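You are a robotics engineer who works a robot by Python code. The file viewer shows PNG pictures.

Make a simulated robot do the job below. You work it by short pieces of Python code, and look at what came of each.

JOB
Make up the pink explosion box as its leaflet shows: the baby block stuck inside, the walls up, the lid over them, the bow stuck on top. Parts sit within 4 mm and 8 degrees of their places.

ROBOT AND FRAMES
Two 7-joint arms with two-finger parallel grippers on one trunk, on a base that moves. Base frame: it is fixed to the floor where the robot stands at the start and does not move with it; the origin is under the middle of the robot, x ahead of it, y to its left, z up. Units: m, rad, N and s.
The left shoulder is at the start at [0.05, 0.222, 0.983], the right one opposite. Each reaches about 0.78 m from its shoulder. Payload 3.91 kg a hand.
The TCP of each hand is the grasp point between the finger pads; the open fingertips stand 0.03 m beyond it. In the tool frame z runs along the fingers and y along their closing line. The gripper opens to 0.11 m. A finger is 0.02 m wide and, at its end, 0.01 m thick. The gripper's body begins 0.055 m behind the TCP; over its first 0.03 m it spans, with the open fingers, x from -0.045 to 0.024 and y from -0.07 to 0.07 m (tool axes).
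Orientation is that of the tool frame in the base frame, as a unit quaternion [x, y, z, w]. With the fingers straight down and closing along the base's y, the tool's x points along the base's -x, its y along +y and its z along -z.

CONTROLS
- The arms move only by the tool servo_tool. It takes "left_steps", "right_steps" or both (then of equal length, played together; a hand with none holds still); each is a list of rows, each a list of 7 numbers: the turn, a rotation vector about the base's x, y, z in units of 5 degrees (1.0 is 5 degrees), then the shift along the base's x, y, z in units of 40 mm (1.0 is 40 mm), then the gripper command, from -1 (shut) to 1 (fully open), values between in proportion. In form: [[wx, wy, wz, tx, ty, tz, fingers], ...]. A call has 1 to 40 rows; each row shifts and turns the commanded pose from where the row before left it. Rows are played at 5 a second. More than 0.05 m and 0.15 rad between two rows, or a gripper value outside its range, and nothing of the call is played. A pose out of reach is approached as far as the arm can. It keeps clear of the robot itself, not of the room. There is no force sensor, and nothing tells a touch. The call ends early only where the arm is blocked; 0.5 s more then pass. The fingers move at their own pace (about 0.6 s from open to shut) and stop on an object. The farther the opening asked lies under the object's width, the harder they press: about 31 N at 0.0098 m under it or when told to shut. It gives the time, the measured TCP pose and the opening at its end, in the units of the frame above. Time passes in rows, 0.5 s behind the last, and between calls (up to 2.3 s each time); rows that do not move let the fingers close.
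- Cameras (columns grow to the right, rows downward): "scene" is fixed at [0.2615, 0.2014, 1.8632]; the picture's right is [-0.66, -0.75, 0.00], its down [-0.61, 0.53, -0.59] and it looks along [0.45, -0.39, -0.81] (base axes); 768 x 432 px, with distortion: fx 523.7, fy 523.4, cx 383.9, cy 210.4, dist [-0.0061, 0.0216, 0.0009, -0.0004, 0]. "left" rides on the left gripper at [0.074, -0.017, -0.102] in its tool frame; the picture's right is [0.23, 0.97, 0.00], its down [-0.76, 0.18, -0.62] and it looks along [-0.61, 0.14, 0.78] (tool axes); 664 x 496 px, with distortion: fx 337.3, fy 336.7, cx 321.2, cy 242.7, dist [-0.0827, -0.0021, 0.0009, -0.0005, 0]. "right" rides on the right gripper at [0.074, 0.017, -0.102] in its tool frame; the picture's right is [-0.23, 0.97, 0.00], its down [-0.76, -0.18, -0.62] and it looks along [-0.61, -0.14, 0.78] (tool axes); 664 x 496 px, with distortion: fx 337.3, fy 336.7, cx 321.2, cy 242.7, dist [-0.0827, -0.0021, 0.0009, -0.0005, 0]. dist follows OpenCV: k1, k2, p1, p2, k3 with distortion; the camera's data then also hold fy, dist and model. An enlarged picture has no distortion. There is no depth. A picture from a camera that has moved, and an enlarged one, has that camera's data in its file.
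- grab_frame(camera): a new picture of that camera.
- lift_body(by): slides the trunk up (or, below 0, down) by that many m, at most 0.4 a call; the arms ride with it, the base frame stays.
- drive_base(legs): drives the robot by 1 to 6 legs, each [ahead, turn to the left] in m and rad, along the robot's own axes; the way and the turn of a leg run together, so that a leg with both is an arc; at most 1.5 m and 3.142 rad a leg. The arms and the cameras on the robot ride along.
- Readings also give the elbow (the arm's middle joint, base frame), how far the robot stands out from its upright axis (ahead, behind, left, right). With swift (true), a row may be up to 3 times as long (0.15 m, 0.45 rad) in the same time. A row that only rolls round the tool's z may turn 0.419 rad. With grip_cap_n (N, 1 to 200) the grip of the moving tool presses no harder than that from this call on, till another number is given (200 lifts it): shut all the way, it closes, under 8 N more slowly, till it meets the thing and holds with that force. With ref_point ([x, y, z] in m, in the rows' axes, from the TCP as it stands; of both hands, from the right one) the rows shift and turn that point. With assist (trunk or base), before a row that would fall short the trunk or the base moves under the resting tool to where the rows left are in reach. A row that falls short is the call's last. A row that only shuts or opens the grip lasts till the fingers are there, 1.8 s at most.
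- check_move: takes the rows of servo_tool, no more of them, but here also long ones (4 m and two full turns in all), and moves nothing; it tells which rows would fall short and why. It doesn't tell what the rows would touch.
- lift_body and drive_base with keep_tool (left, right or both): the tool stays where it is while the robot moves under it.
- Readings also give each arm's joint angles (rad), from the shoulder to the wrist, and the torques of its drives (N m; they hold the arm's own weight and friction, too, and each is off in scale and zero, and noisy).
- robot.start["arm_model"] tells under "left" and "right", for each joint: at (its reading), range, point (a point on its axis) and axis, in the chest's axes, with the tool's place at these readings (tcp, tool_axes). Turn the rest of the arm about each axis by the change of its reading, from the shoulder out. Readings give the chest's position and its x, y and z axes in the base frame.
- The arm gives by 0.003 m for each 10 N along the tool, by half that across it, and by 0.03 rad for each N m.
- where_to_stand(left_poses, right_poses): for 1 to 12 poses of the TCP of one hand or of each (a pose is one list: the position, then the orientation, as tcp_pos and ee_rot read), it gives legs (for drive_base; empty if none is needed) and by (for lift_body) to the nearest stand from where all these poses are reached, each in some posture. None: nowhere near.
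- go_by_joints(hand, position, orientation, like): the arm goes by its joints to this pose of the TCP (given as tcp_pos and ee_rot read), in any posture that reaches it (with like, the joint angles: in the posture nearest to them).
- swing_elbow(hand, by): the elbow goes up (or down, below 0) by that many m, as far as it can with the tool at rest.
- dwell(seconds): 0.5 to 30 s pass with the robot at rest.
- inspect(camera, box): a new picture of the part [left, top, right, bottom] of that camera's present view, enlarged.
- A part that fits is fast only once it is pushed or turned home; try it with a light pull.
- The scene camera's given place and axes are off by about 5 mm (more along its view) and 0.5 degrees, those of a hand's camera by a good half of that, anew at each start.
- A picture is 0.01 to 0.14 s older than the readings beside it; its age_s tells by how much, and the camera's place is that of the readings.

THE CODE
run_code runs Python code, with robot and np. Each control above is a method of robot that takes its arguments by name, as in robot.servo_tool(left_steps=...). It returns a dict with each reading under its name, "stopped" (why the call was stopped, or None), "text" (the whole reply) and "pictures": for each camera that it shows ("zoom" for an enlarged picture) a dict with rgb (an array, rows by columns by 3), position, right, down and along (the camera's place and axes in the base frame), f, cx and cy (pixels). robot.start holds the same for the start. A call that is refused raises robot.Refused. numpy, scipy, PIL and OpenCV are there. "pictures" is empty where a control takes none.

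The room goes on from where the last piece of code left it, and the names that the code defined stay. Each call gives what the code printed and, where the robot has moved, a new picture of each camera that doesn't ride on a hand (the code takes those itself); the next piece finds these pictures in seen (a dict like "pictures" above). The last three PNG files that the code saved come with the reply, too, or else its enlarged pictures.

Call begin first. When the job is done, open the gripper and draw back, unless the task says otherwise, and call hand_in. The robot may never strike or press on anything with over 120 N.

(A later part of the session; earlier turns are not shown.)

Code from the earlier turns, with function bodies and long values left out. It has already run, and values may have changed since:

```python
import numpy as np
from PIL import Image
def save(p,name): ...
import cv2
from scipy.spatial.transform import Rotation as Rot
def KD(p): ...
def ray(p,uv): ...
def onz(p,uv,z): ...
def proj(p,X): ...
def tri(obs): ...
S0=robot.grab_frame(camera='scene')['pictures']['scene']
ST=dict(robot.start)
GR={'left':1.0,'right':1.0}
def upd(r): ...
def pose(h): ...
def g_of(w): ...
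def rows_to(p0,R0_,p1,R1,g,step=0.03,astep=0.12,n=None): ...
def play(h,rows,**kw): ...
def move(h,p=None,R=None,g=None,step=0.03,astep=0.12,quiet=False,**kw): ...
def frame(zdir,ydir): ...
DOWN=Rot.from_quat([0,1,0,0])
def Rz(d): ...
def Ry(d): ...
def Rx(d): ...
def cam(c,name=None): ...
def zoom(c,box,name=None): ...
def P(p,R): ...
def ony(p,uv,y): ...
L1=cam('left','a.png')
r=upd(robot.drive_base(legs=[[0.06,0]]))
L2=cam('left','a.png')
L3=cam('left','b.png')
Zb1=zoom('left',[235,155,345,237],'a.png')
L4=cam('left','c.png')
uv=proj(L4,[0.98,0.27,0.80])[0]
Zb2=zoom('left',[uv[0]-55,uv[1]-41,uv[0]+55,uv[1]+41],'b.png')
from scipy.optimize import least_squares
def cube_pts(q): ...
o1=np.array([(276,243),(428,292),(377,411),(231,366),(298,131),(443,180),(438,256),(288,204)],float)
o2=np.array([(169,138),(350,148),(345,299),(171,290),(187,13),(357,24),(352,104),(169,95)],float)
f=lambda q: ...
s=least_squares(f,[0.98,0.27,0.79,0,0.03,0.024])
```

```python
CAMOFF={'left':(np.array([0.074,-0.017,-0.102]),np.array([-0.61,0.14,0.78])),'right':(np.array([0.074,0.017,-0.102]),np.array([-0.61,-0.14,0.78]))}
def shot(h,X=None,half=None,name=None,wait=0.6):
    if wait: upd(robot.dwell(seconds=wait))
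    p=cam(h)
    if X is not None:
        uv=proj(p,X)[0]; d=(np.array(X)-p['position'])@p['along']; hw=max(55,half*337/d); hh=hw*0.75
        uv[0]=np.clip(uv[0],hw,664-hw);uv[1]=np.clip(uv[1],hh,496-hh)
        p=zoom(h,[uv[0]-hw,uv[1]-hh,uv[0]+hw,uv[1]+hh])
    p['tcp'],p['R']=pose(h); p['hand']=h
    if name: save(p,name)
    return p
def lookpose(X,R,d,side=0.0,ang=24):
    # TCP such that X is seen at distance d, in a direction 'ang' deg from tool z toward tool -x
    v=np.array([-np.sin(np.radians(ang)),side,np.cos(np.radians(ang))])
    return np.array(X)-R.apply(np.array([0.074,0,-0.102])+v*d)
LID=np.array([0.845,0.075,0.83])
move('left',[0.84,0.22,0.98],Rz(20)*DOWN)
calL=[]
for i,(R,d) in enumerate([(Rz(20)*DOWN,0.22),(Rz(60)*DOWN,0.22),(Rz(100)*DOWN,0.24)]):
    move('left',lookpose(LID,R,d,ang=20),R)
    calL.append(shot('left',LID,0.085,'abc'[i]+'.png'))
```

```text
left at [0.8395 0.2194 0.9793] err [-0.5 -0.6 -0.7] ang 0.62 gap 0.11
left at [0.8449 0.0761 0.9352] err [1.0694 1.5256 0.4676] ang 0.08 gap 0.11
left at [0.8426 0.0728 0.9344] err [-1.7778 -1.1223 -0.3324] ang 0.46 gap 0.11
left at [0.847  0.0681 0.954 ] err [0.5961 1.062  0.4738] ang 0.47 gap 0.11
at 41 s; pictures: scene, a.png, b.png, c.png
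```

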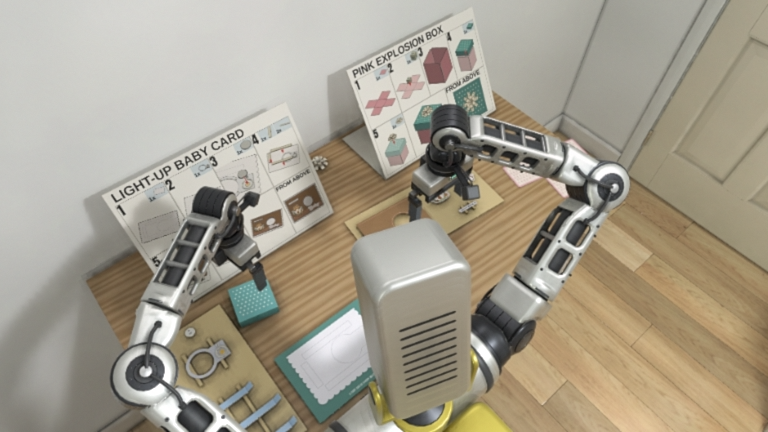

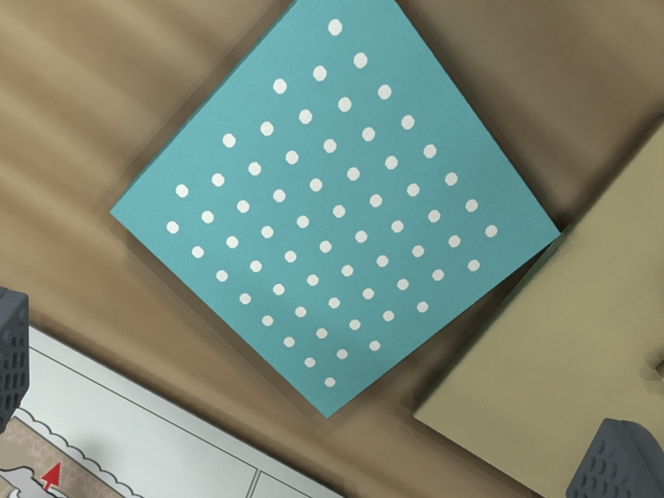

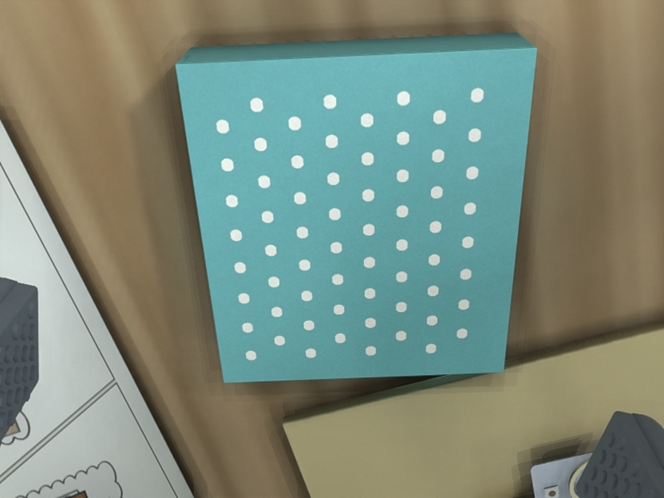

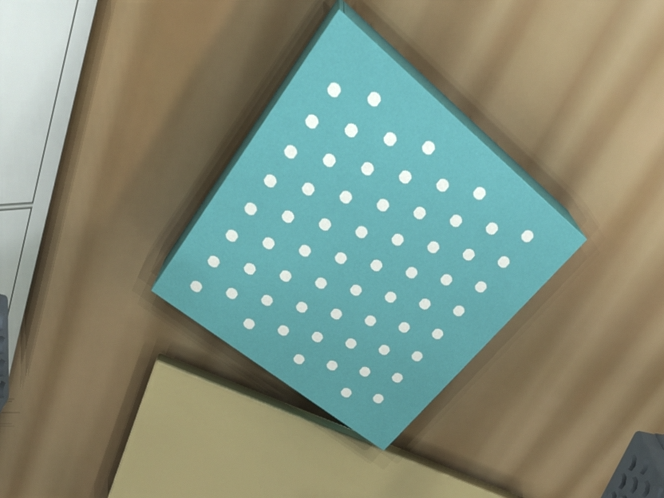

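```python
LID=np.array([0.840,0.072,0.835])
for i,(R,d) in enumerate([(Rz(140)*DOWN,0.25),(Rz(80)*Ry(25)*DOWN,0.22),(Rz(40)*Rx(-20)*DOWN,0.25),(Rz(20)*Ry(-25)*DOWN,0.22),(Rz(0)*DOWN,0.32),(Rz(0)*DOWN,0.19)]):
    move('left',lookpose(LID,R,d,ang=20),R)
    calL.append(shot('left',LID,0.085))
def dots(p):
    im=np.asarray(p['rgb']).astype(np.float32)
    teal=((im[...,1]-im[...,0])>25)&((im[...,2]-im[...,0])>20)
    n,lab,st,ce=cv2.connectedComponentsWithStats((~teal).astype(np.uint8),connectivity=4)
    return np.array([ce[i] for i in range(1,n) if 15<st[i,4]<600 and st[i,4]>0.6*st[i,2]*st[i,3]])
for p in calL: print(len(dots(p)))
```

```text
left at [0.8491 0.065  0.9696] err [0.2866 0.3953 1.6768] ang 0.26 gap 0.11
left at [0.8479 0.1127 0.9285] err [ 0.4099 -1.7787 -1.9457] ang 0.36 gap 0.11
left at [0.8023 0.1004 0.9604] err [0.336  0.9691 0.4931] ang 0.47 gap 0.11
left at [0.7954 0.055  0.9294] err [-1.9477 -1.4758  0.0062] ang 0.29 gap 0.11
left at [0.8062 0.0736 1.0341] err [1.6464 1.6    0.3984] ang 0.26 gap 0.11
left at [0.8471 0.0707 0.9119] err [-1.9162 -1.3     0.3584] ang 0.26 gap 0.11
64
64
64
64
64
64
64
64
64
at 55 s; pictures: scene, 090_zoom.png, 094_zoom.png, 098_zoom.png
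```

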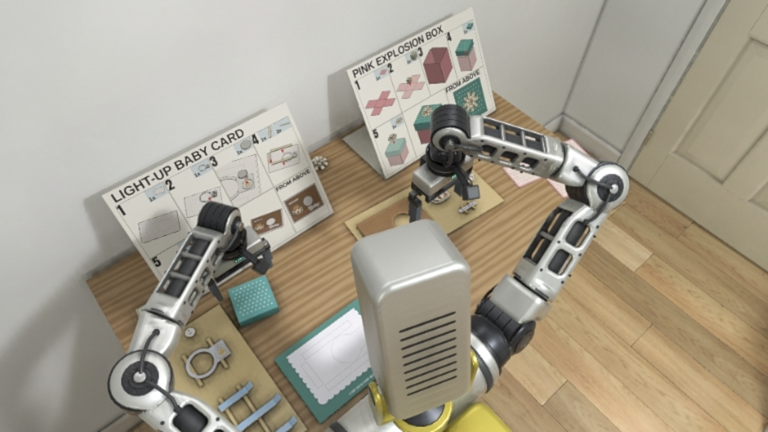

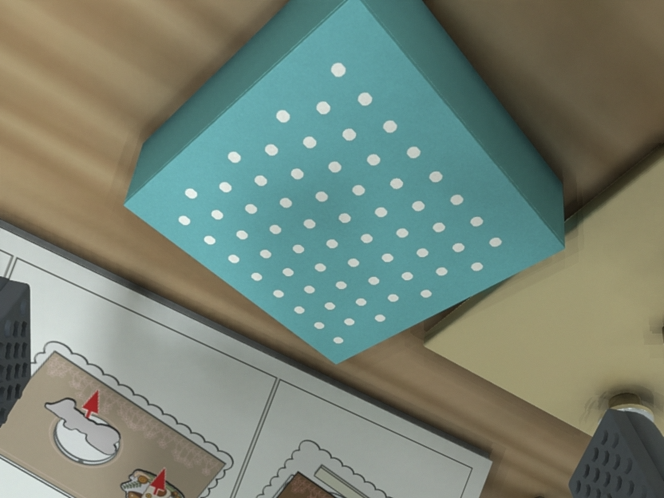

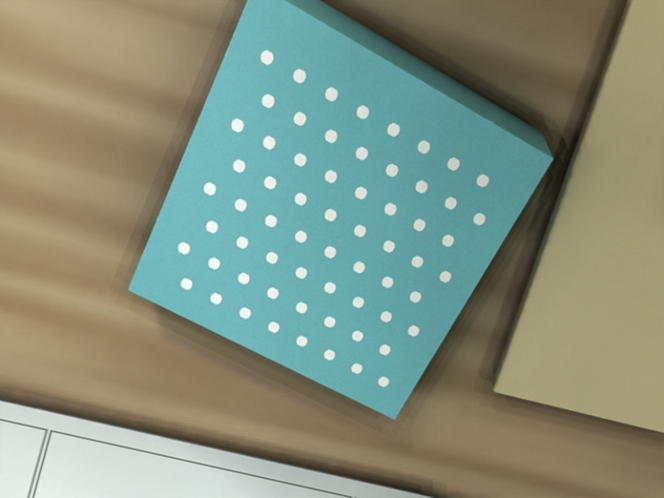

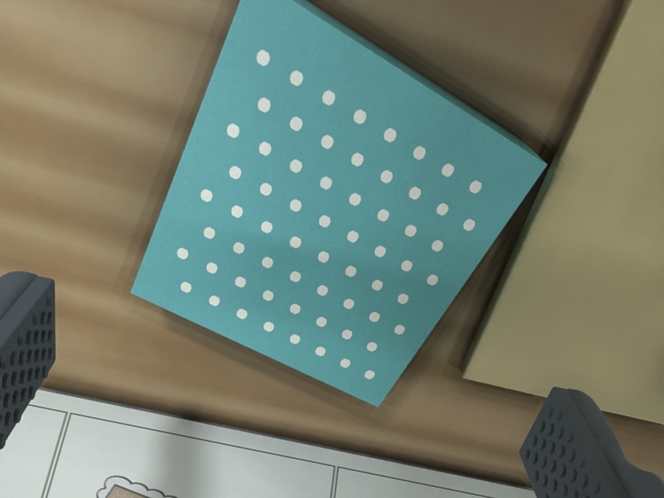

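```python
from scipy.spatial import cKDTree
def corr(p,x):
    # apply mount correction x (shift in camera axes, rotvec in camera axes)
    C=np.stack([p['right'],p['down'],p['along']],1)
    U,_,Vt=np.linalg.svd(C);C=U@Vt
    q=dict(p);q['position']=np.array(p['position'])+C@x[:3]
    C2=C@Rot.from_rotvec(x[3:6]).as_matrix()
    q['right'],q['down'],q['along']=C2[:,0],C2[:,1],C2[:,2]
    return q
def calib(views,z0=0.835):
    D=[dots(p) for p in views]
    W=[np.array([onz(p,uv,z0)[:2] for uv in d]) for p,d in zip(views,D)]
    ref=W[0]-W[0].mean(0); obs=[]
    for w,d in zip(W,D):
        w=w-w.mean(0); w*=np.sqrt((ref**2).sum()/(w**2).sum())
        dd,ii=cKDTree(w).query(ref); assert len(set(ii))==64,dd.max()
        obs.append(d[ii])
    def f(q):
        X=np.c_[q[7:].reshape(-1,2),np.full(64,q[6])]
        return np.concatenate([((proj(corr(p,q[:6]),X)-o)/p['f']*((X.mean(0)-p['position'])@p['along'])*1000).ravel() for p,o in zip(views,obs)]+[q[:3]/0.003*2,q[3:6]/0.005*2])
    s=least_squares(f,np.r_[np.zeros(6),z0,W[0].ravel()],x_scale=0.001)
    res=s.fun[:-6].reshape(len(views),64,2)
    print('corr',s.x[:3]*1000,np.degrees(s.x[3:6]),'z',s.x[6]);print(res.mean(1).round(2).tolist(),res.std(1).max())
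    return s.x[:6],np.c_[s.x[7:].reshape(-1,2),np.full(64,s.x[6])]
CAL={}
CAL['left'],XL=calib(calL);print(XL.mean(0))
move('left',[0.80,0.33,1.0],DOWN)
move('right',[0.74,-0.08,1.03],DOWN)
calR=[]
for i,(R,d) in enumerate([(Rz(0)*DOWN,0.32),(Rz(20)*DOWN,0.22),(Rz(10)*Ry(-25)*DOWN,0.22),(Rz(-20)*DOWN,0.19),(Rz(-30)*Rx(20)*DOWN,0.25),(Rz(-60)*DOWN,0.22),(Rz(-60)*Ry(20)*DOWN,0.24),(Rz(-100)*DOWN,0.24),(Rz(-130)*DOWN,0.26)]):
    move('right',lookpose(LID,R,d,ang=20),R)
    p=shot('right',LID,0.085); print(len(dots(p)))
    if len(dots(p))==64: calR.append(p)
CAL['right'],XR=calib(calR);print(XR.mean(0))
```

```text
corr [ 2.2736  1.8233 -5.2914] [-0.1778  0.0777 -0.1249] z 0.8281466271079388
[[0.12, -1.01], [0.14, -0.17], [-0.33, -0.98], [-0.04, 0.57], [-0.21, 0.25], [0.77, 0.27], [-0.89, 0.73], [-0.06, 0.03], [0.53, 0.32]] 0.12416569889458894
[0.8364 0.0722 0.8281]
left at [0.801  0.3298 0.9986] err [ 1.  -0.2 -1.4] ang 0.26 gap 0.11
right at [ 0.7249 -0.1152  1.0353] err [-15.1 -35.2   5.3] ang 0.41 gap 0.1099
right at [ 0.7263 -0.1153  1.0352] err [ -78.2536 -187.3       1.4984] ang 0.41 gap 0.1099
55
right at [ 0.7264 -0.1138  1.0358] err [-112.4306 -185.3744   96.0676] ang 20.23 gap 0.1099
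55
right at [ 0.7283 -0.1136  1.0349] err [ -66.9999 -177.7182  105.5062] ang 26.49 gap 0.1099
55
right at [ 0.7312 -0.1131  1.0335] err [-117.2724 -182.0163  121.9584] ang 19.33 gap 0.1099
55
right at [ 0.7314 -0.1117  1.0322] err [ -75.9051 -150.0809   72.2931] ang 33.83 gap 0.1099
58
right at [ 0.7325 -0.1118  1.0322] err [-106.8778 -184.8777   92.4676] ang 57.74 gap 0.1099
59
right at [ 0.733  -0.1098  1.0307] err [-124.3256 -151.7912   76.8581] ang 60.37 gap 0.1099
61
right at [ 0.7361 -0.1106  1.0322] err [-105.3039 -190.562    73.6738] ang 96.12 gap 0.1099
62
right at [ 0.7353 -0.1123  1.0303] err [-114.2938 -195.7334   52.9799] ang 125.08 gap 0.1099
63
Traceback (most recent call last):
  File "code16", line 34, in <module>
    CAL['right'],XR=calib(calR);print(XR.mean(0))
                    ~~~~~^^^^^^
  File "code16", line 13, in calib
    ref=W[0]-W[0].mean(0); obs=[]
        ~^^^
IndexError: list index out of range
at 69 s; pictures: scene, 129_zoom.png, 133_zoom.png, 137_zoom.png
```

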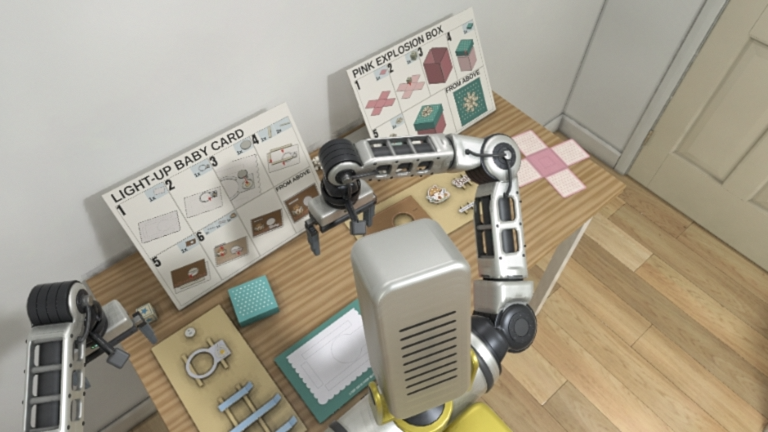

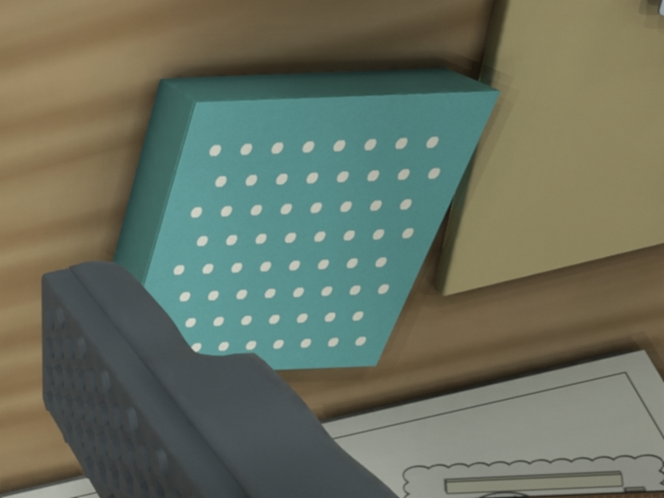

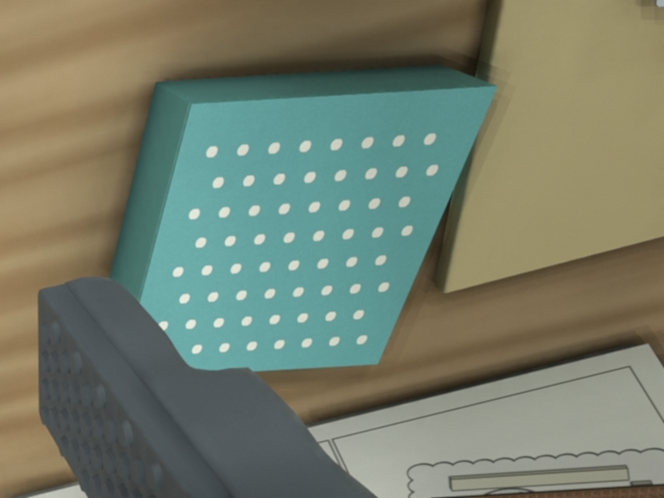

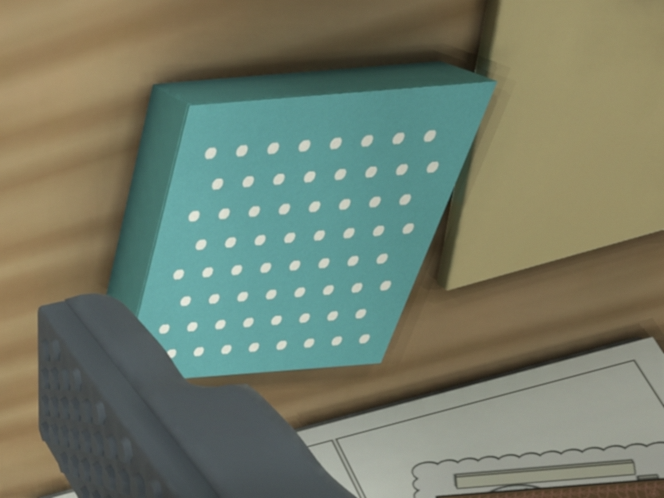

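```python
print(ST['right_joint angles'])
print(robot.check_move(right_steps=[[0,0,0,1,1,0,1]])['text'])
AM=robot.start['arm_model']
def fk(h,q,chest=None,allpts=False):
    m=AM[h];T=np.eye(4);pts=[]
    for i in range(7):
        a=np.array(m['axis'][i]);a=a/np.linalg.norm(a);pt=np.array(m['point'][i])
        pts.append(T[:3,:3]@pt+T[:3,3])
        R=cv2.Rodrigues(a*(q[i]-m['at'][i]))[0];Ti=np.eye(4);Ti[:3,:3]=R;Ti[:3,3]=pt-R@pt;T=T@Ti
    A=np.array(m['tool_axes']).T
    if chest is None: chest=(np.array(ST['chest position']),np.array(ST['chest axes']).T)
    c,C=chest
    p=c+C@(T[:3,:3]@np.array(m['tcp'])+T[:3,3]);Rm=C@T[:3,:3]@A
    if allpts: return p,Rm,np.array([c+C@x for x in pts])
    return p,Rm
for h in('left','right'):
    p,Rm=fk(h,ST[h+'_joint angles']);print(p,pose(h)[0],(Rot.from_matrix(Rm)*pose(h)[1].inv()).magnitude())
def ik(h,p,R,q0,chest=None,w=0.003):
    lo,hi=np.array(AM[h]['range']).T;mid=(lo+hi)/2;Rm=R.as_matrix()
    def f(q):
        pp,RR=fk(h,q,chest)
        return np.r_[(pp-p)*10,cv2.Rodrigues(RR@Rm.T)[0].ravel(),w*((q-mid)/(hi-lo)*2)**3*3]
    s=least_squares(f,np.clip(q0,lo+.03,hi-.03),bounds=(lo+.02,hi-.02),max_nfev=60)
    return s.x,np.linalg.norm(s.fun[:3])/10,np.linalg.norm(s.fun[3:6]),np.min(np.minimum(s.x-lo,hi-s.x))
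def iks(h,p,R,n=20,chest=None):
    lo,hi=np.array(AM[h]['range']).T;out=[];rng=np.random.default_rng(0)
    for i in range(n):
        q,e,a,mg=ik(h,np.array(p),R,lo+(hi-lo)*rng.random(7),chest)
        if e<0.002 and a<0.02 and all(np.abs(q-o[0]).max()>0.3 for o in out): out.append((q,mg,fk(h,q,chest,True)[2][3]))
    return sorted(out,key=lambda o:-o[1])
for o in iks('right',lookpose(LID,DOWN,0.25,ang=20),DOWN): print(o[0].round(2),round(o[1],2),o[2].round(2))
class Short(Exception): pass
def move(h,p=None,R=None,g=None,step=0.03,astep=0.12,quiet=False,tol=0.008,**kw):
    p0,R0_=pose(h)
    if p is None:p=p0
    if R is None:R=R0_
    p=np.array(p,float)
    if g is not None: GR[h]=g
    r=play(h,rows_to(p0,R0_,p,R,GR[h],step,astep),**kw)
    p1,R1=pose(h);a=np.degrees((R1*R.inv()).magnitude())
    if not quiet: print(h,'at',p1,'err',((p1-p)*1000).round(1),'ang',a.round(2),'gap',ST[h+'_finger_gap'])
    if np.linalg.norm(p1-p)>tol or a>3 or r.get('stopped'):
        print(r['text']); raise Short()
    return r
```

```text
[-0.888, 2.557, 1.508, 1.719, -0.96, 1.749, -1.873]
right hand would fall short: row 1 (row 1: joint 2 at its end (1 is at the shoulder); short by 0.056 m and 0.0 rad; another posture of the arm reaches the last pose; with assist the robot looks for a place from which the rows are in reach)
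[0.8001 0.3295 0.9998] [0.8013 0.3293 0.9987] 0.0005036786732519366
[ 0.7348 -0.1114  1.0318] [ 0.7353 -0.1122  1.0305] 0.003017526469100422
[ 2.   -0.12 -1.64  0.93  1.98 -1.73  1.07] 0.28 [ 0.68 -0.17  1.11]
[ 2.04 -0.12 -1.73  0.94 -1.07  1.68 -2.09] 0.28 [ 0.67 -0.17  1.12]
at 69 s; pictures: scene
```

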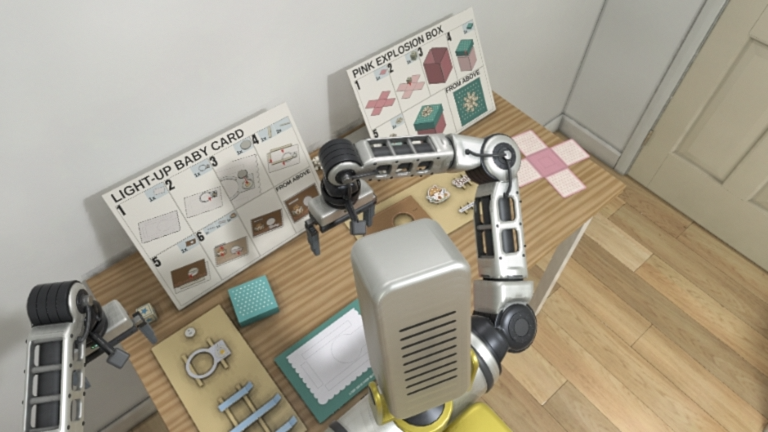

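```python
move('right',[0.66,-0.30,1.08],DOWN)
def C_(p): return corr(p,CAL[p.get('hand','left')])
f=lambda q:np.r_[(proj(C_(Zb1),cube_pts(q))-o1).ravel(),(proj(C_(Zb2),cube_pts(q))-o2).ravel()]
s=least_squares(f,[0.98,0.27,0.79,0,0.03,0.024]);print(s.x,s.fun.round(1))
# lid corners
c1=[(176,64),(537,48),(504,372),(224,382)]
for uv in c1: print(onz(C_(calL[1]),uv,0.8281))
lc=np.array([onz(C_(calL[1]),uv,0.8281) for uv in c1]);print(np.linalg.norm(lc-np.roll(lc,1,0),axis=1),lc.mean(0))
print('lid bottom',tri([(C_(calL[1]),(191,48)),(C_(calL[6]),(141,146))]),tri([(C_(calL[1]),(176,64)),(C_(calL[6]),(124,206))]))
move('left',[0.90,0.30,0.93],Rz(-8)*Ry(-15)*DOWN)
Zb3=shot('left',[0.958,0.264,0.815],0.04,'a.png'); L5=cam('left','b.png'); print(ST['left_joint angles'])
```

```text
right at [ 0.6605 -0.3004  1.0806] err [ 0.5 -0.4  0.6] ang 0.2 gap 0.1099
[ 0.9587  0.2658  0.8143 -8.1751  0.0311  0.0231] [ 1.7 -4.3  1.6 -2.7  1.1 -1.   1.1 -2.1  4.  -4.3  1.4 -4.   1.8 -2.9
  0.5 -1.9 -1.9  2.3 -1.5  1.7 -1.7  2.7  0.6  3.2  0.2  4.8 -0.6  2.9
 -1.5  2.9  0.6  2.4]
[0.8653 0.0196 0.8281]
[0.7813 0.0417 0.8281]
[0.8032 0.1259 0.8281]
[0.8875 0.1036 0.8281]
[0.087  0.0869 0.087  0.0872] [0.8344 0.0727 0.8281]
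lid bottom (array([0.8656, 0.0198, 0.8023]), array([0., 0.])) (array([0.8657, 0.02  , 0.8266]), array([0.0003, 0.0003]))
left at [0.9011 0.3003 0.9309] err [1.1 0.3 0.9] ang 0.4 gap 0.11
[1.95, 0.876, -1.709, 1.426, -1.457, 1.524, -2.735]
at 73 s; pictures: scene, a.png, b.png
```

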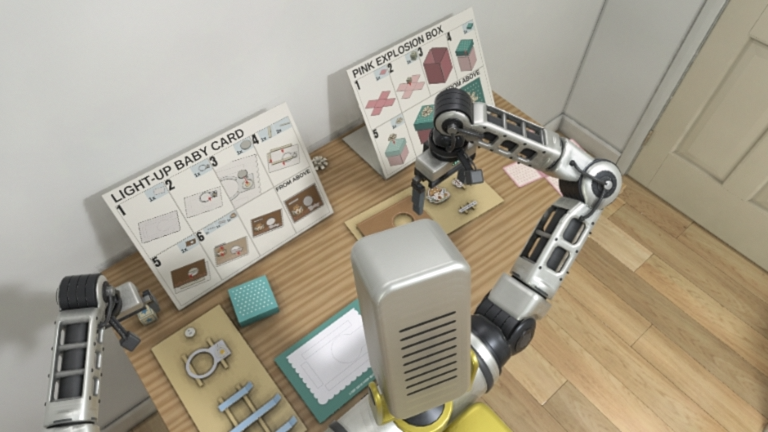

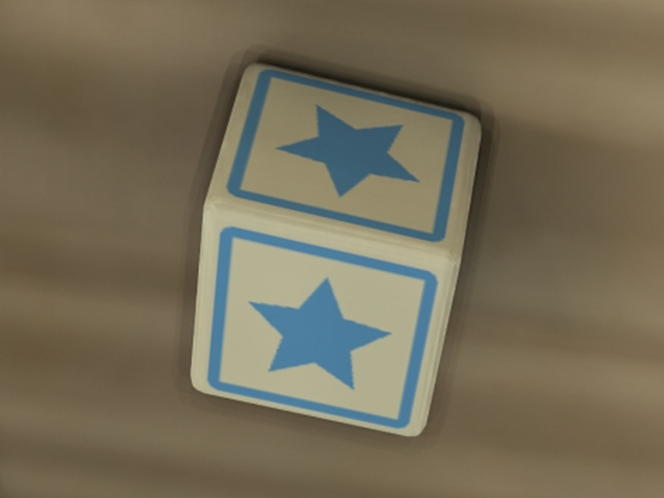

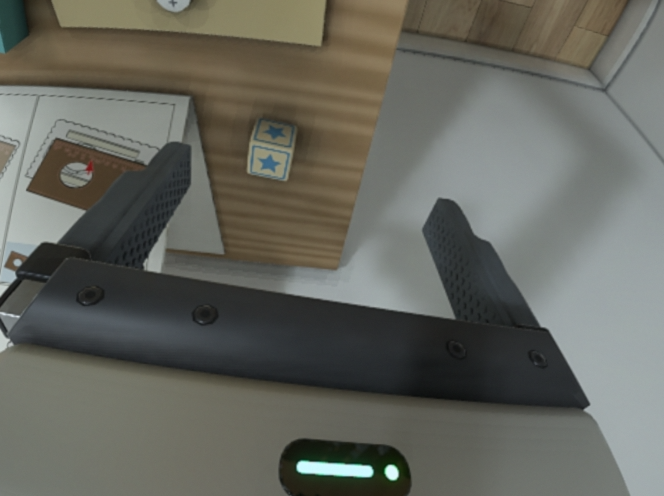

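```python
o3=np.array([(233,237),(426,281),(398,417),(221,380),(269,77),(453,119),(433,233),(240,189)],float)
f=lambda q:np.r_[(proj(C_(Zb1),cube_pts(q))-o1).ravel(),(proj(C_(Zb2),cube_pts(q))-o2).ravel(),(proj(C_(Zb3),cube_pts(q))-o3).ravel()]
s=least_squares(f,[0.98,0.27,0.79,0,0.03,0.024]);print(s.x,s.fun.std())
s=least_squares(lambda q:f(np.r_[q[:4],0.03,q[4]]),[0.98,0.27,0.79,0,0.024]);print(s.x,s.fun.std())
B=s.x[:3].copy();B[2]=0.817
Rb_=Rz(s.x[3])*Ry(-30)*DOWN; d=Rb_.apply([0,0,1]);print(d)
tcpB=B+0.006*d-0.03*d
move('left',tcpB-0.05*d,Rb_,g=g_of(0.06))
Zb4=shot('left',B,0.04,'a.png');L6=cam('left','b.png')
```

```text
[ 0.9576  0.2658  0.8163 -8.1283  0.0307  0.0229] 2.4648764732264055
[ 0.957   0.2659  0.8171 -8.1218  0.0228] 2.776621582553476
[ 0.495  -0.0706 -0.866 ]
left at [0.9198 0.2704 0.8822] err [-0.6 -0.8  1.1] ang 0.23 gap 0.0594
at 74 s; pictures: scene, a.png, b.png
```

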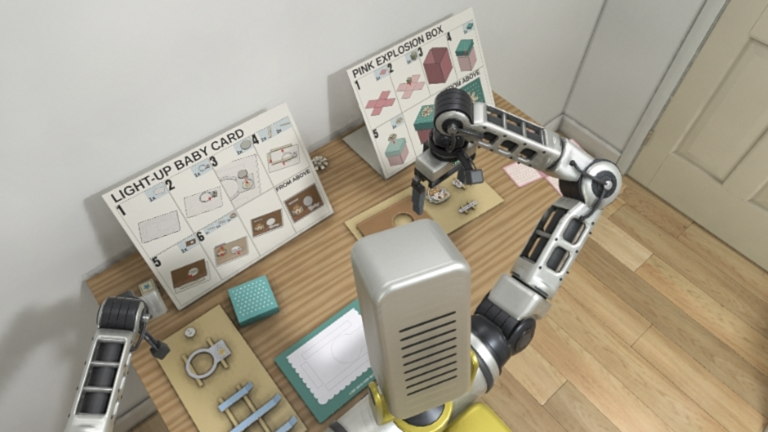

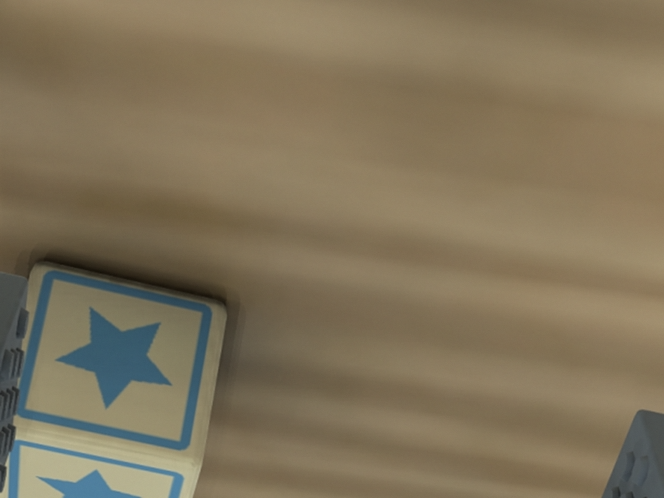

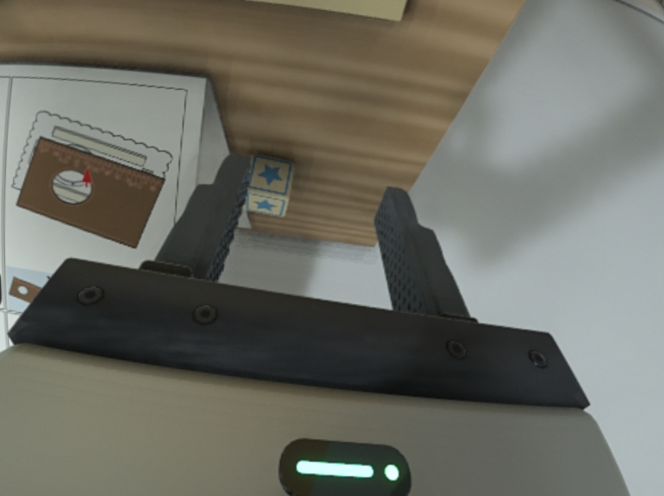

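```python
print(ST['text'])
L6c=corr(L6,CAL['left'])
print('pred block',proj(L6c,B),'leaf',proj(L6c,[0.9268,0.2067,0.803]),'mat',proj(L6c,[0.8859,0.2934,0.803]))
print('leaf now',onz(L6c,(207,75),0.803),'mat now',onz(L6c,(401,20),0.803),'block front bottom',onz(L6c,(274,158),0.802))
print('leaf before',onz(corr(L5,CAL['left']),(191,97),0.803),'mat',onz(corr(L5,CAL['left']),(322,45),0.803))
zoom('scene',[80,240,220,345],'a.png');zoom('left',[200,120,340,240],'b.png')
```

```text
t: 74.4
left_tcp_pos: [0.9196, 0.2706, 0.8819]
left_ee_rot: [0.069, 0.963, -0.018, 0.26]
left_finger_gap: 0.0594
left_joint angles: [1.834, 0.956, -1.726, 1.66, -1.703, 1.175, -2.541]
left_joint torques: [16.25, -1.94, 5.7, -1.19, -0.25, -0.32, -0.03]
left_elbow: [0.5918, 0.454, 1.0296]
right_tcp_pos: [0.6606, -0.2999, 1.0806]
right_ee_rot: [0.0, 1.0, 0.0, -0.001]
right_finger_gap: 0.1099
right_joint angles: [-0.262, 2.119, 0.984, 1.826, -0.82, 1.983, -2.375]
right_joint torques: [5.72, 6.74, 4.05, -2.78, 0.02, -0.03, 0.02]
right_elbow: [0.4647, -0.4686, 1.1424]
trunk travel left (down, up): [-0.225, 0.257]
robot x, y, heading: [0.3604, 0.0007, -0.003]
stands out: [0.588, 0.293, 0.52, 0.539]
chest position: [0.3604, 0.0007, 0.9839]
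chest axes: [[1.0, 0.0, 0.0], [0.0, 1.0, 0.0], [0.0, 0.0, 1.0]]
pred block [[314.9442 150.0897]] leaf [[205.5688  78.2404]] mat [[394.0646  24.2555]]
leaf now [0.9246 0.208  0.803 ] mat now [0.8836 0.2957 0.803 ] block front bottom [0.9915 0.2374 0.802 ]
leaf before [0.9284 0.2068 0.803 ] mat [0.885 0.295 0.803]
at 74 s; pictures: a.png, b.png
```

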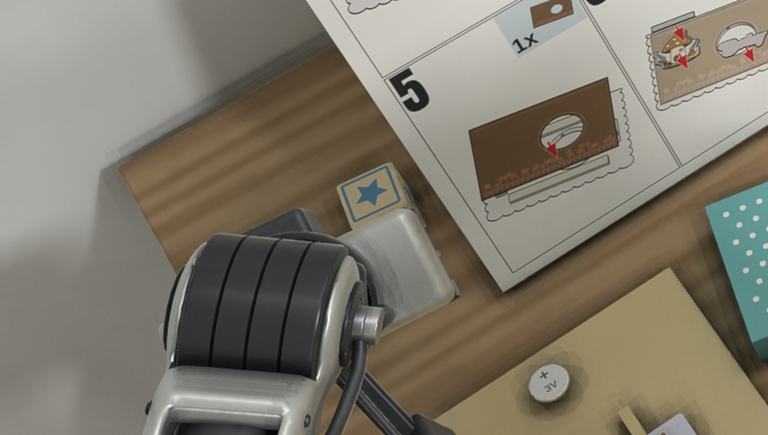

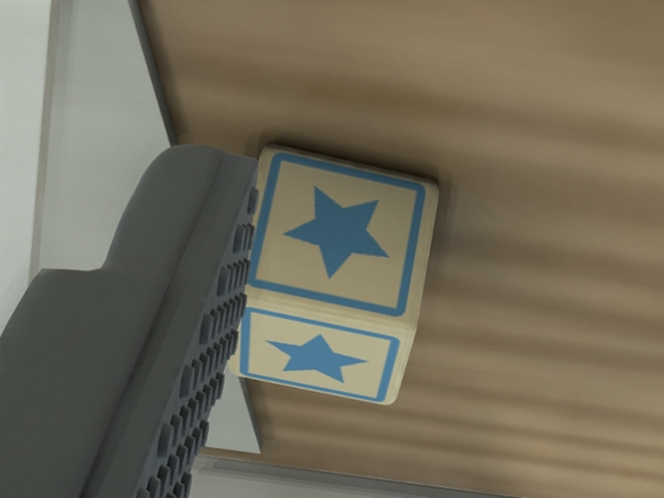

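```python
move('left',[0.92,0.31,0.93],Rz(-12)*Ry(-20)*DOWN,g=1)
Zb5=shot('left',[1.006,0.235,0.817],0.045,'a.png');L7=cam('left','b.png')
```

```text
left at [0.9213 0.3106 0.9293] err [ 1.3  0.6 -0.7] ang 0.52 gap 0.1096
at 76 s; pictures: scene, a.png, b.png
```

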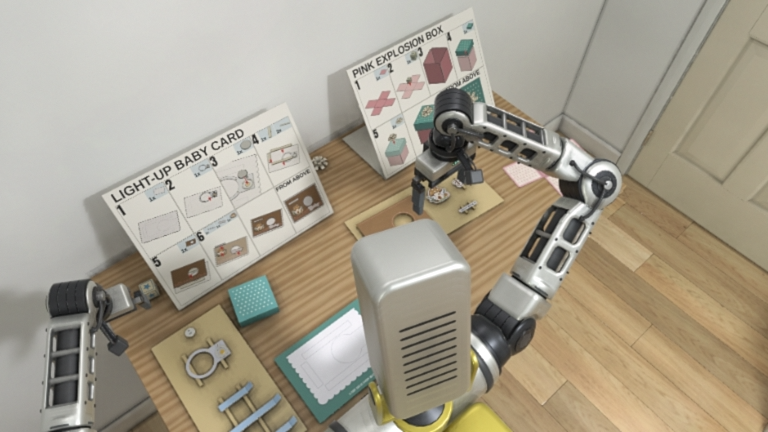

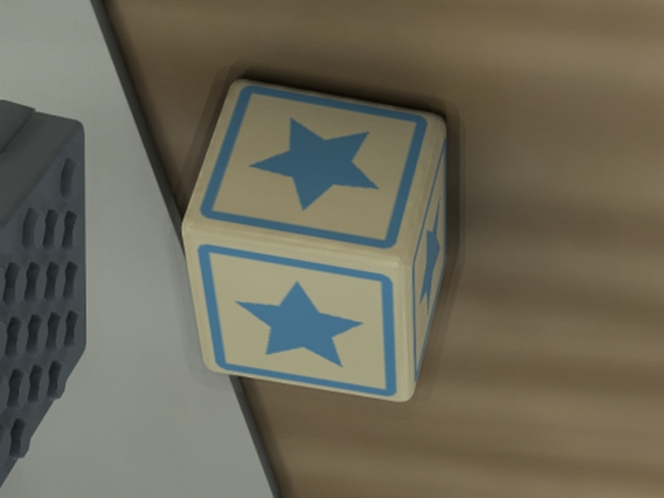

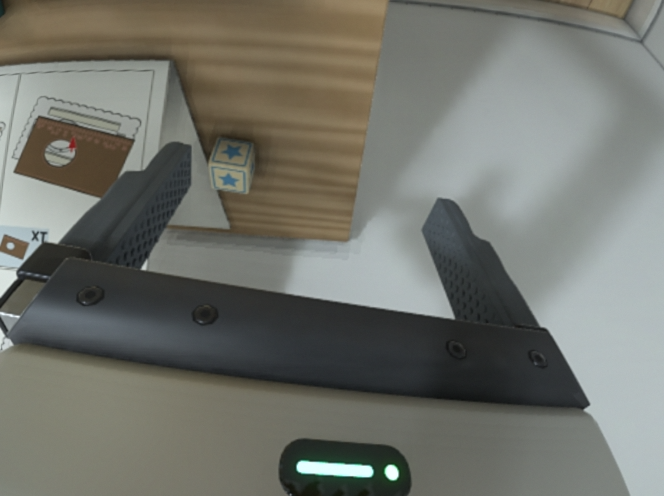

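```python
o5=np.array([(209,252),(381,282),(386,388),(225,363),(250,93),(416,123),(386,240),(213,210)],float)
s=least_squares(lambda q:(proj(C_(Zb5),cube_pts(np.r_[q[0],q[1],0.817,q[2],0.03,q[3]]))-o5).ravel(),[1,0.235,0,0.023]);print(s.x,s.fun.round(1))
s2=least_squares(lambda q:(proj(C_(Zb5),cube_pts(np.r_[q[:4],0.0304,q[4]]))-o5).ravel(),[1,0.235,0.817,0,0.023]);print(s2.x,s2.fun.round(1))
B=np.r_[s.x[:2],0.817];yawB=s.x[2]
for nm,R in [('camLow',Rz(yawB-90)*Ry(-35)*DOWN),('camUp',Rz(yawB+90)*Ry(40)*DOWN)]:
    d=R.apply([0,0,1]);t=B-0.024*d
    print(nm,d,t,'cam',t+R.apply([0.074,-0.017,-0.102]))
    print(robot.where_to_stand(left_poses=[P(t,R),P(t-0.06*d,R),P(t+[0,0.04,0.08],R)])['text'])
    for (x,y,th) in [(0.36,0,0),(0.375,0,-0.3),(0.375,0,-0.52)]:
      for zc in (0.984,0.92):
        ch=(np.array([x,y,zc]),Rz(np.degrees(th)).as_matrix())
        print((x,y,th,zc),[(o[0].round(2).tolist(),round(o[1],2)) for o in iks('left',t,R,8,ch)[:2]])
```

```text
[ 1.006   0.2337 -9.2586  0.0227] [-0.5 -1.3 -0.7 -2.1 -0.6 -0.1  0.9 -1.3  2.3  1.1  0.7  0.5 -1.2  1.2
 -0.8  1.4]
[ 1.0059  0.2338  0.8171 -9.2752  0.0227] [-0.7 -0.1 -0.7 -0.9 -0.8  1.1  0.7 -0.2  2.4  0.   0.9 -0.5 -1.   0.2
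 -0.7  0.4]
camLow [-0.0923 -0.5661 -0.8192] [1.0082 0.2473 0.8367] cam [1.0106 0.3676 0.8778]
legs: [[0.0, 0.927], [0.75, 0.0], [0.0, -1.189]]
by: 0.0
(0.36, 0, 0, 0.984) []
(0.36, 0, 0, 0.92) []
(0.375, 0, -0.3, 0.984) [([1.6, 0.95, -1.6, 0.75, -0.94, 1.62, 1.52], np.float64(0.39)), ([1.35, 0.91, -0.99, 0.75, -1.34, 1.76, 1.59], np.float64(0.24))]
(0.375, 0, -0.3, 0.92) [([1.77, 0.92, -1.68, 0.69, -0.92, 1.72, 1.57], np.float64(0.28)), ([1.61, 0.91, -1.28, 0.69, -1.18, 1.81, 1.62], np.float64(0.2))]
(0.375, 0, -0.52, 0.984) [([-0.7, 2.01, 0.11, 1.02, -0.3, 1.38, 1.29], np.float64(0.45)), ([1.65, 1.38, -1.65, 1.02, -0.95, 1.58, 1.57], np.float64(0.42))]
(0.375, 0, -0.52, 0.92) [([-0.57, 2.04, 0.13, 0.98, -0.36, 1.51, 1.39], np.float64(0.5)), ([1.78, 1.35, -1.56, 0.98, -1.03, 1.74, 1.67], np.float64(0.26))]
camUp [-0.1034 -0.6344 -0.766 ] [1.0084 0.249  0.8354] cam [1.0267 0.255  0.9611]
legs: [[0.0, 0.927], [0.75, 0.0], [0.0, -1.189]]
by: 0.0
(0.36, 0, 0, 0.984) []
(0.36, 0, 0, 0.92) []
(0.375, 0, -0.3, 0.984) [([1.56, 0.94, -1.56, 0.67, -0.88, 1.65, -1.67], np.float64(0.35)), ([1.32, 0.88, -0.9, 0.67, -1.34, 1.8, -1.6], np.float64(0.21))]
(0.375, 0, -0.3, 0.92) [([1.72, 0.91, -1.63, 0.62, -0.86, 1.75, -1.62], np.float64(0.25)), ([1.87, 0.34, 2.05, 0.62, -1.66, -1.94, 0.93], np.float64(0.07))]
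(0.375, 0, -0.52, 0.984) [([1.48, 1.37, -1.45, 0.95, -0.9, 1.62, -1.61], np.float64(0.39)), ([0.85, 1.26, -0.47, 0.96, -1.26, 1.79, -1.52], np.float64(0.22))]
(0.375, 0, -0.52, 0.92) [([-0.63, 2.01, 0.18, 0.93, -0.3, 1.55, -1.79], np.float64(0.45)), ([1.72, 1.35, -1.53, 0.93, -0.95, 1.75, -1.52], np.float64(0.26))]
at 76 s; pictures: scene
```

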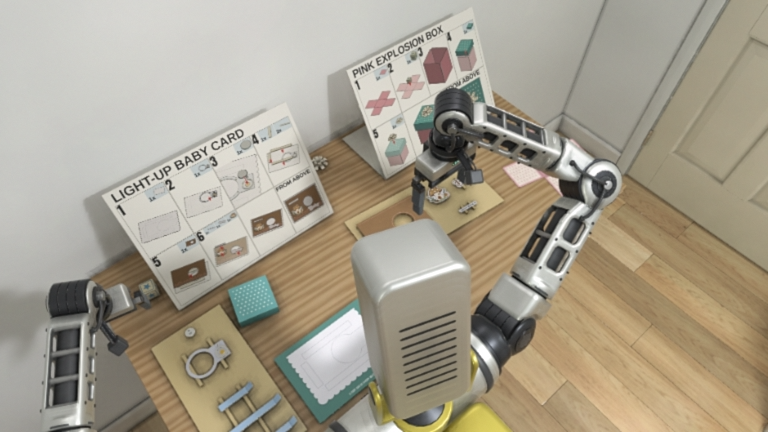

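```python
move('right',[0.62,-0.30,1.05],Rz(-110)*DOWN,quiet=True)
move('right',[0.56,-0.30,1.0],Rz(-225)*Ry(-10)*DOWN)
Ra=shot('right',name='a.png')
print(ST['right_joint angles'])
```

```text
right at [ 0.5587 -0.2994  1.0004] err [-1.3  0.6  0.4] ang 0.38 gap 0.1099
[0.564, 2.323, -0.047, 2.267, -0.527, 1.641, 1.253]
at 84 s; pictures: scene, a.png
```

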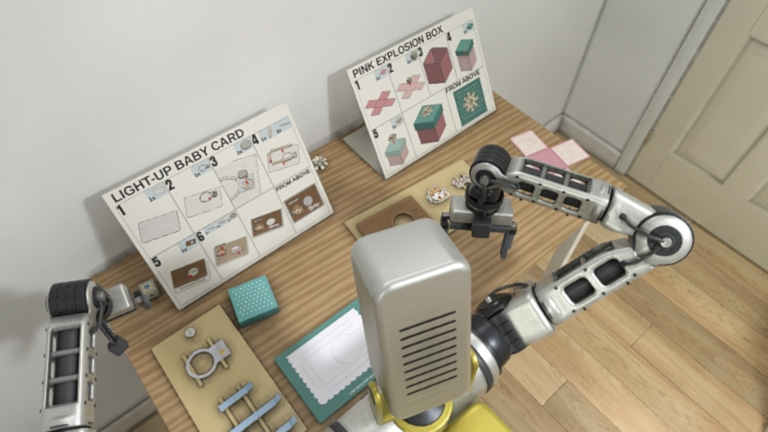

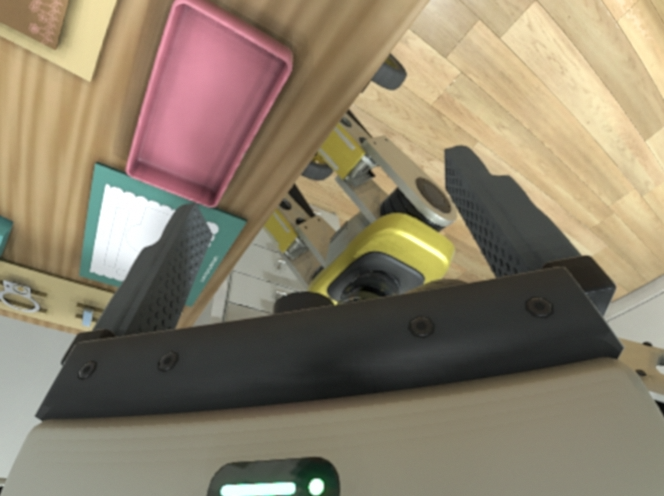

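```python
print('edge',onz(Ra,(300,168),0.802),onz(Ra,(420,10),0.802),onz(Ra,(215,290),0.802))
for z in (0.7,0.8,0.85): print('hip',onz(Ra,(392,213),z),onz(Ra,(312,282),z))
move('right',[0.60,-0.30,1.06],Rz(-110)*DOWN,quiet=True)
move('right',[0.62,-0.32,1.08],DOWN)
move('left',[0.74,0.48,1.02],Rz(20)*DOWN)
print(ST['left_joint angles'])
r=upd(robot.drive_base(legs=[[0.015,0],[0,-0.42]]));print(r['text'])
```

```text
edge [ 0.5115 -0.1962  0.802 ] [ 0.506  -0.3679  0.802 ] [0.5141 0.0598 0.802 ]
hip [ 0.307 -0.13   0.7  ] [0.3214 0.0958 0.7   ]
hip [ 0.3856 -0.1937  0.8   ] [ 0.3962 -0.0263  0.8   ]
hip [ 0.4249 -0.2256  0.85  ] [ 0.4336 -0.0874  0.85  ]
right at [ 0.6208 -0.3225  1.0785] err [ 0.8 -2.5 -1.5] ang 0.53 gap 0.1099
left at [0.7381 0.4796 1.0217] err [-1.9 -0.4  1.7] ang 0.69 gap 0.1096
[2.608, 1.208, -2.159, 1.382, -1.306, 2.021, -2.653]
STOPPED: stopped in leg 2: the robot was blocked (the scanner: something stands in the base's way); the commanded pose is now the measured one
t: 98.9
left_tcp_pos: [0.8658, 0.3646, 1.0207]
left_ee_rot: [-0.046, 0.999, -0.003, 0.0]
left_finger_gap: 0.1096
left_joint angles: [2.604, 1.206, -2.157, 1.384, -1.307, 2.019, -2.653]
left_joint torques: [10.6, -10.2, 4.64, -1.16, 0.07, 0.0, -0.01]
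left_elbow: [0.622, 0.4455, 1.0831]
right_tcp_pos: [0.5431, -0.3779, 1.0792]
right_ee_rot: [0.133, 0.991, -0.003, 0.001]
right_finger_gap: 0.1099
right_joint angles: [0.178, 2.159, 0.529, 1.918, -0.724, 1.923, -2.517]
right_joint torques: [3.49, 7.02, 3.8, -3.09, 0.01, -0.02, 0.02]
right_elbow: [0.2867, -0.4598, 1.1559]
trunk travel left (down, up): [-0.224, 0.259]
robot x, y, heading: [0.3748, -0.0011, -0.261]
stands out: [0.427, 0.293, 0.556, 0.538]
chest position: [0.3742, 0.0009, 0.9819]
chest axes: [[0.9659, -0.2589, 0.0], [0.2589, 0.9659, 0.0], [0.0, 0.0, 1.0]]
stopped in leg 2: the robot was blocked (the scanner: something stands in the base's way); the commanded pose is now the measured one
at 99 s; pictures: scene
```

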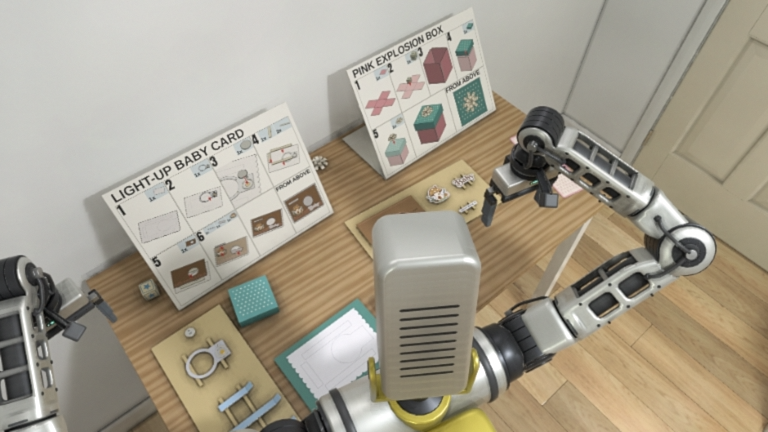

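```python
RB=Rz(yawB-90)*Ry(-35)*DOWN;dB=RB.apply([0,0,1]);tB=B-0.024*dB
for t in (tB,tB-0.05*dB,tB-0.08*dB+[-0.03,0,0.02]):
    print(t,[(o[0].round(2).tolist(),round(o[1],2),o[2].round(2)) for o in iks('left',t,RB,10)[:2]])
move('left',[0.86,0.36,1.0],Rz(90)*DOWN,quiet=True)
move('left',[0.86,0.36,1.0],Rz(180)*DOWN,quiet=True)
move('left',[0.88,0.34,0.98],Rz(260)*DOWN)
print(ST['left_joint angles'])
```

```text
[1.0082 0.2473 0.8367] [([1.61, 0.86, -1.61, 0.66, -0.94, 1.63, 1.5], np.float64(0.37), array([0.74, 0.35, 0.99])), ([1.47, 0.85, -1.25, 0.66, -1.19, 1.71, 1.54], np.float64(0.29), array([0.74, 0.35, 0.97]))]
[1.0128 0.2756 0.8776] [([1.69, 0.78, -1.64, 0.41, -0.95, 1.79, 1.4], np.float64(0.21), array([0.75, 0.33, 1.01])), ([1.61, 0.77, -1.31, 0.41, 1.93, -1.85, -1.71], np.float64(0.16), array([0.75, 0.33, 1.  ]))]
[0.9856 0.2926 0.9222] [([1.84, 0.93, -1.73, 0.66, -0.9, 1.81, 1.51], np.float64(0.2), array([0.72, 0.37, 1.03])), ([1.74, 0.93, -1.46, 0.66, 2.07, -1.86, -1.59], np.float64(0.14), array([0.72, 0.37, 1.02]))]
left at [0.8801 0.3404 0.9799] err [ 0.1  0.4 -0.1] ang 0.41 gap 0.1096
[2.553, 1.197, -2.234, 1.459, -1.279, 1.874, 1.845]
at 108 s; pictures: scene
```

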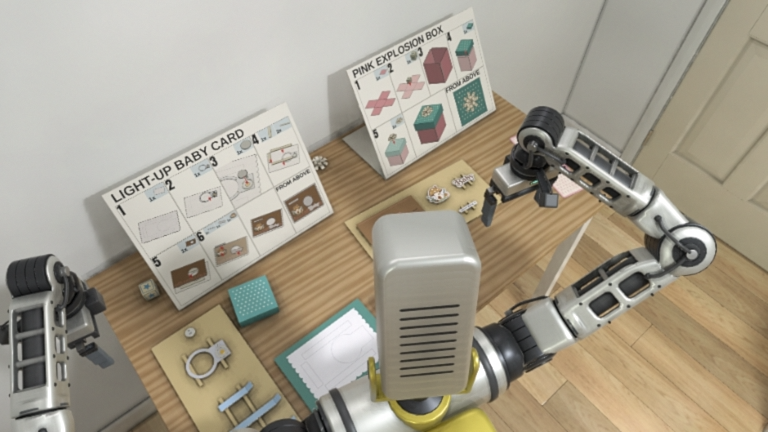

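```python
move('left',[0.96,0.31,0.93],RB,g=g_of(0.06))
move('left',tB-0.05*dB,RB,step=0.015)
Zb6=shot('left',B,0.04,'a.png');L8=cam('left','b.png')
def overlay(p,pts,name,col=(255,0,0)):
    im=np.ascontiguousarray(np.asarray(p['rgb']).astype(np.uint8))
    q=C_(p) if p.get('hand') in CAL else p
    for uv in proj(q,pts):
        if np.abs(uv).max()<5000: cv2.drawMarker(im,(int(round(uv[0])),int(round(uv[1]))),col,cv2.MARKER_CROSS,9,1)
    Image.fromarray(im).save(name)
overlay(Zb6,cube_pts(np.r_[B,yawB,0.03,0.0227]),'a.png')
```

```text
left at [0.9599 0.3099 0.9287] err [-0.1 -0.1 -1.3] ang 0.2 gap 0.0602
left at [1.012  0.2743 0.879 ] err [-0.8 -1.3  1.4] ang 0.37 gap 0.0602
at 112 s; pictures: scene, b.png, a.png
```

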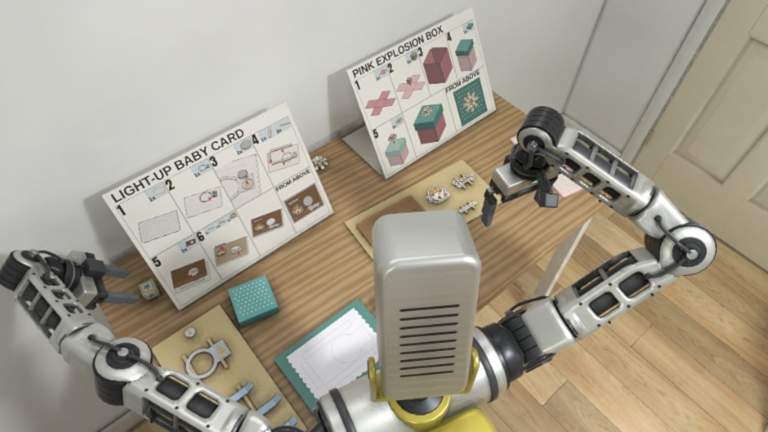

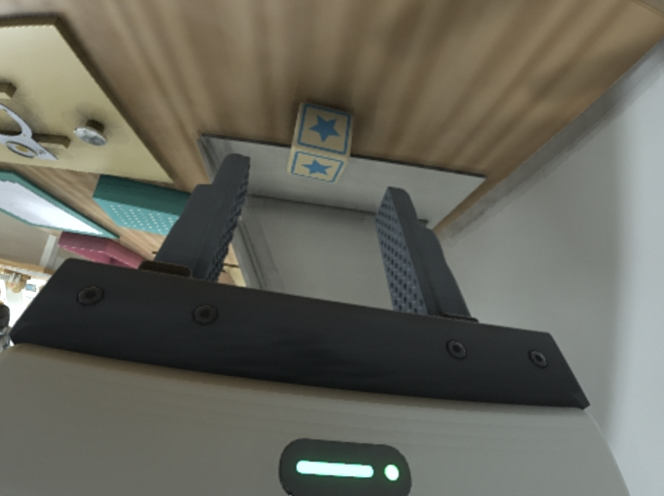

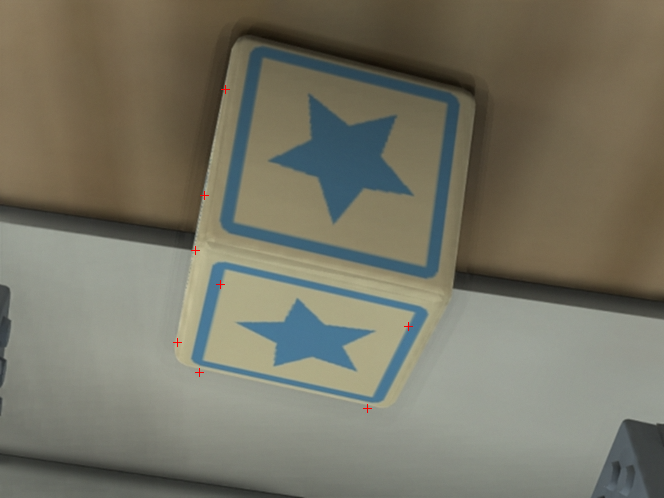

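```python
move('left',tB+[0,0,0.0005],RB,step=0.012)
def grip(h,g,n=1,**kw):
    GR[h]=g;r=play(h,[[0,0,0,0,0,0,g]]*n,**kw);print(h,'gap',ST[h+'_finger_gap'],ST[h+'_tcp_pos']);return r
grip('left',-1,3,grip_cap_n=15)
Zb7=shot('left',B,0.035,'a.png');print(pose('left')[0],pose('left')[1].as_quat())
move('left',tB+[-0.005,0.02,0.05],RB,step=0.012)
Zb8=shot('left',pose('left')[0]+0.024*dB,0.035,'b.png')
```

```text
left at [1.0093 0.2475 0.8378] err [1.1 0.2 0.6] ang 0.1 gap 0.0602
left gap 0.0295 [1.0093, 0.2477, 0.8376]
[1.0093 0.2477 0.8377] [ 0.7271  0.6171 -0.229   0.195 ]
left at [1.0043 0.2689 0.8854] err [ 1.1  1.6 -1.3] ang 0.1 gap 0.0295
at 118 s; pictures: scene, a.png, b.png
```

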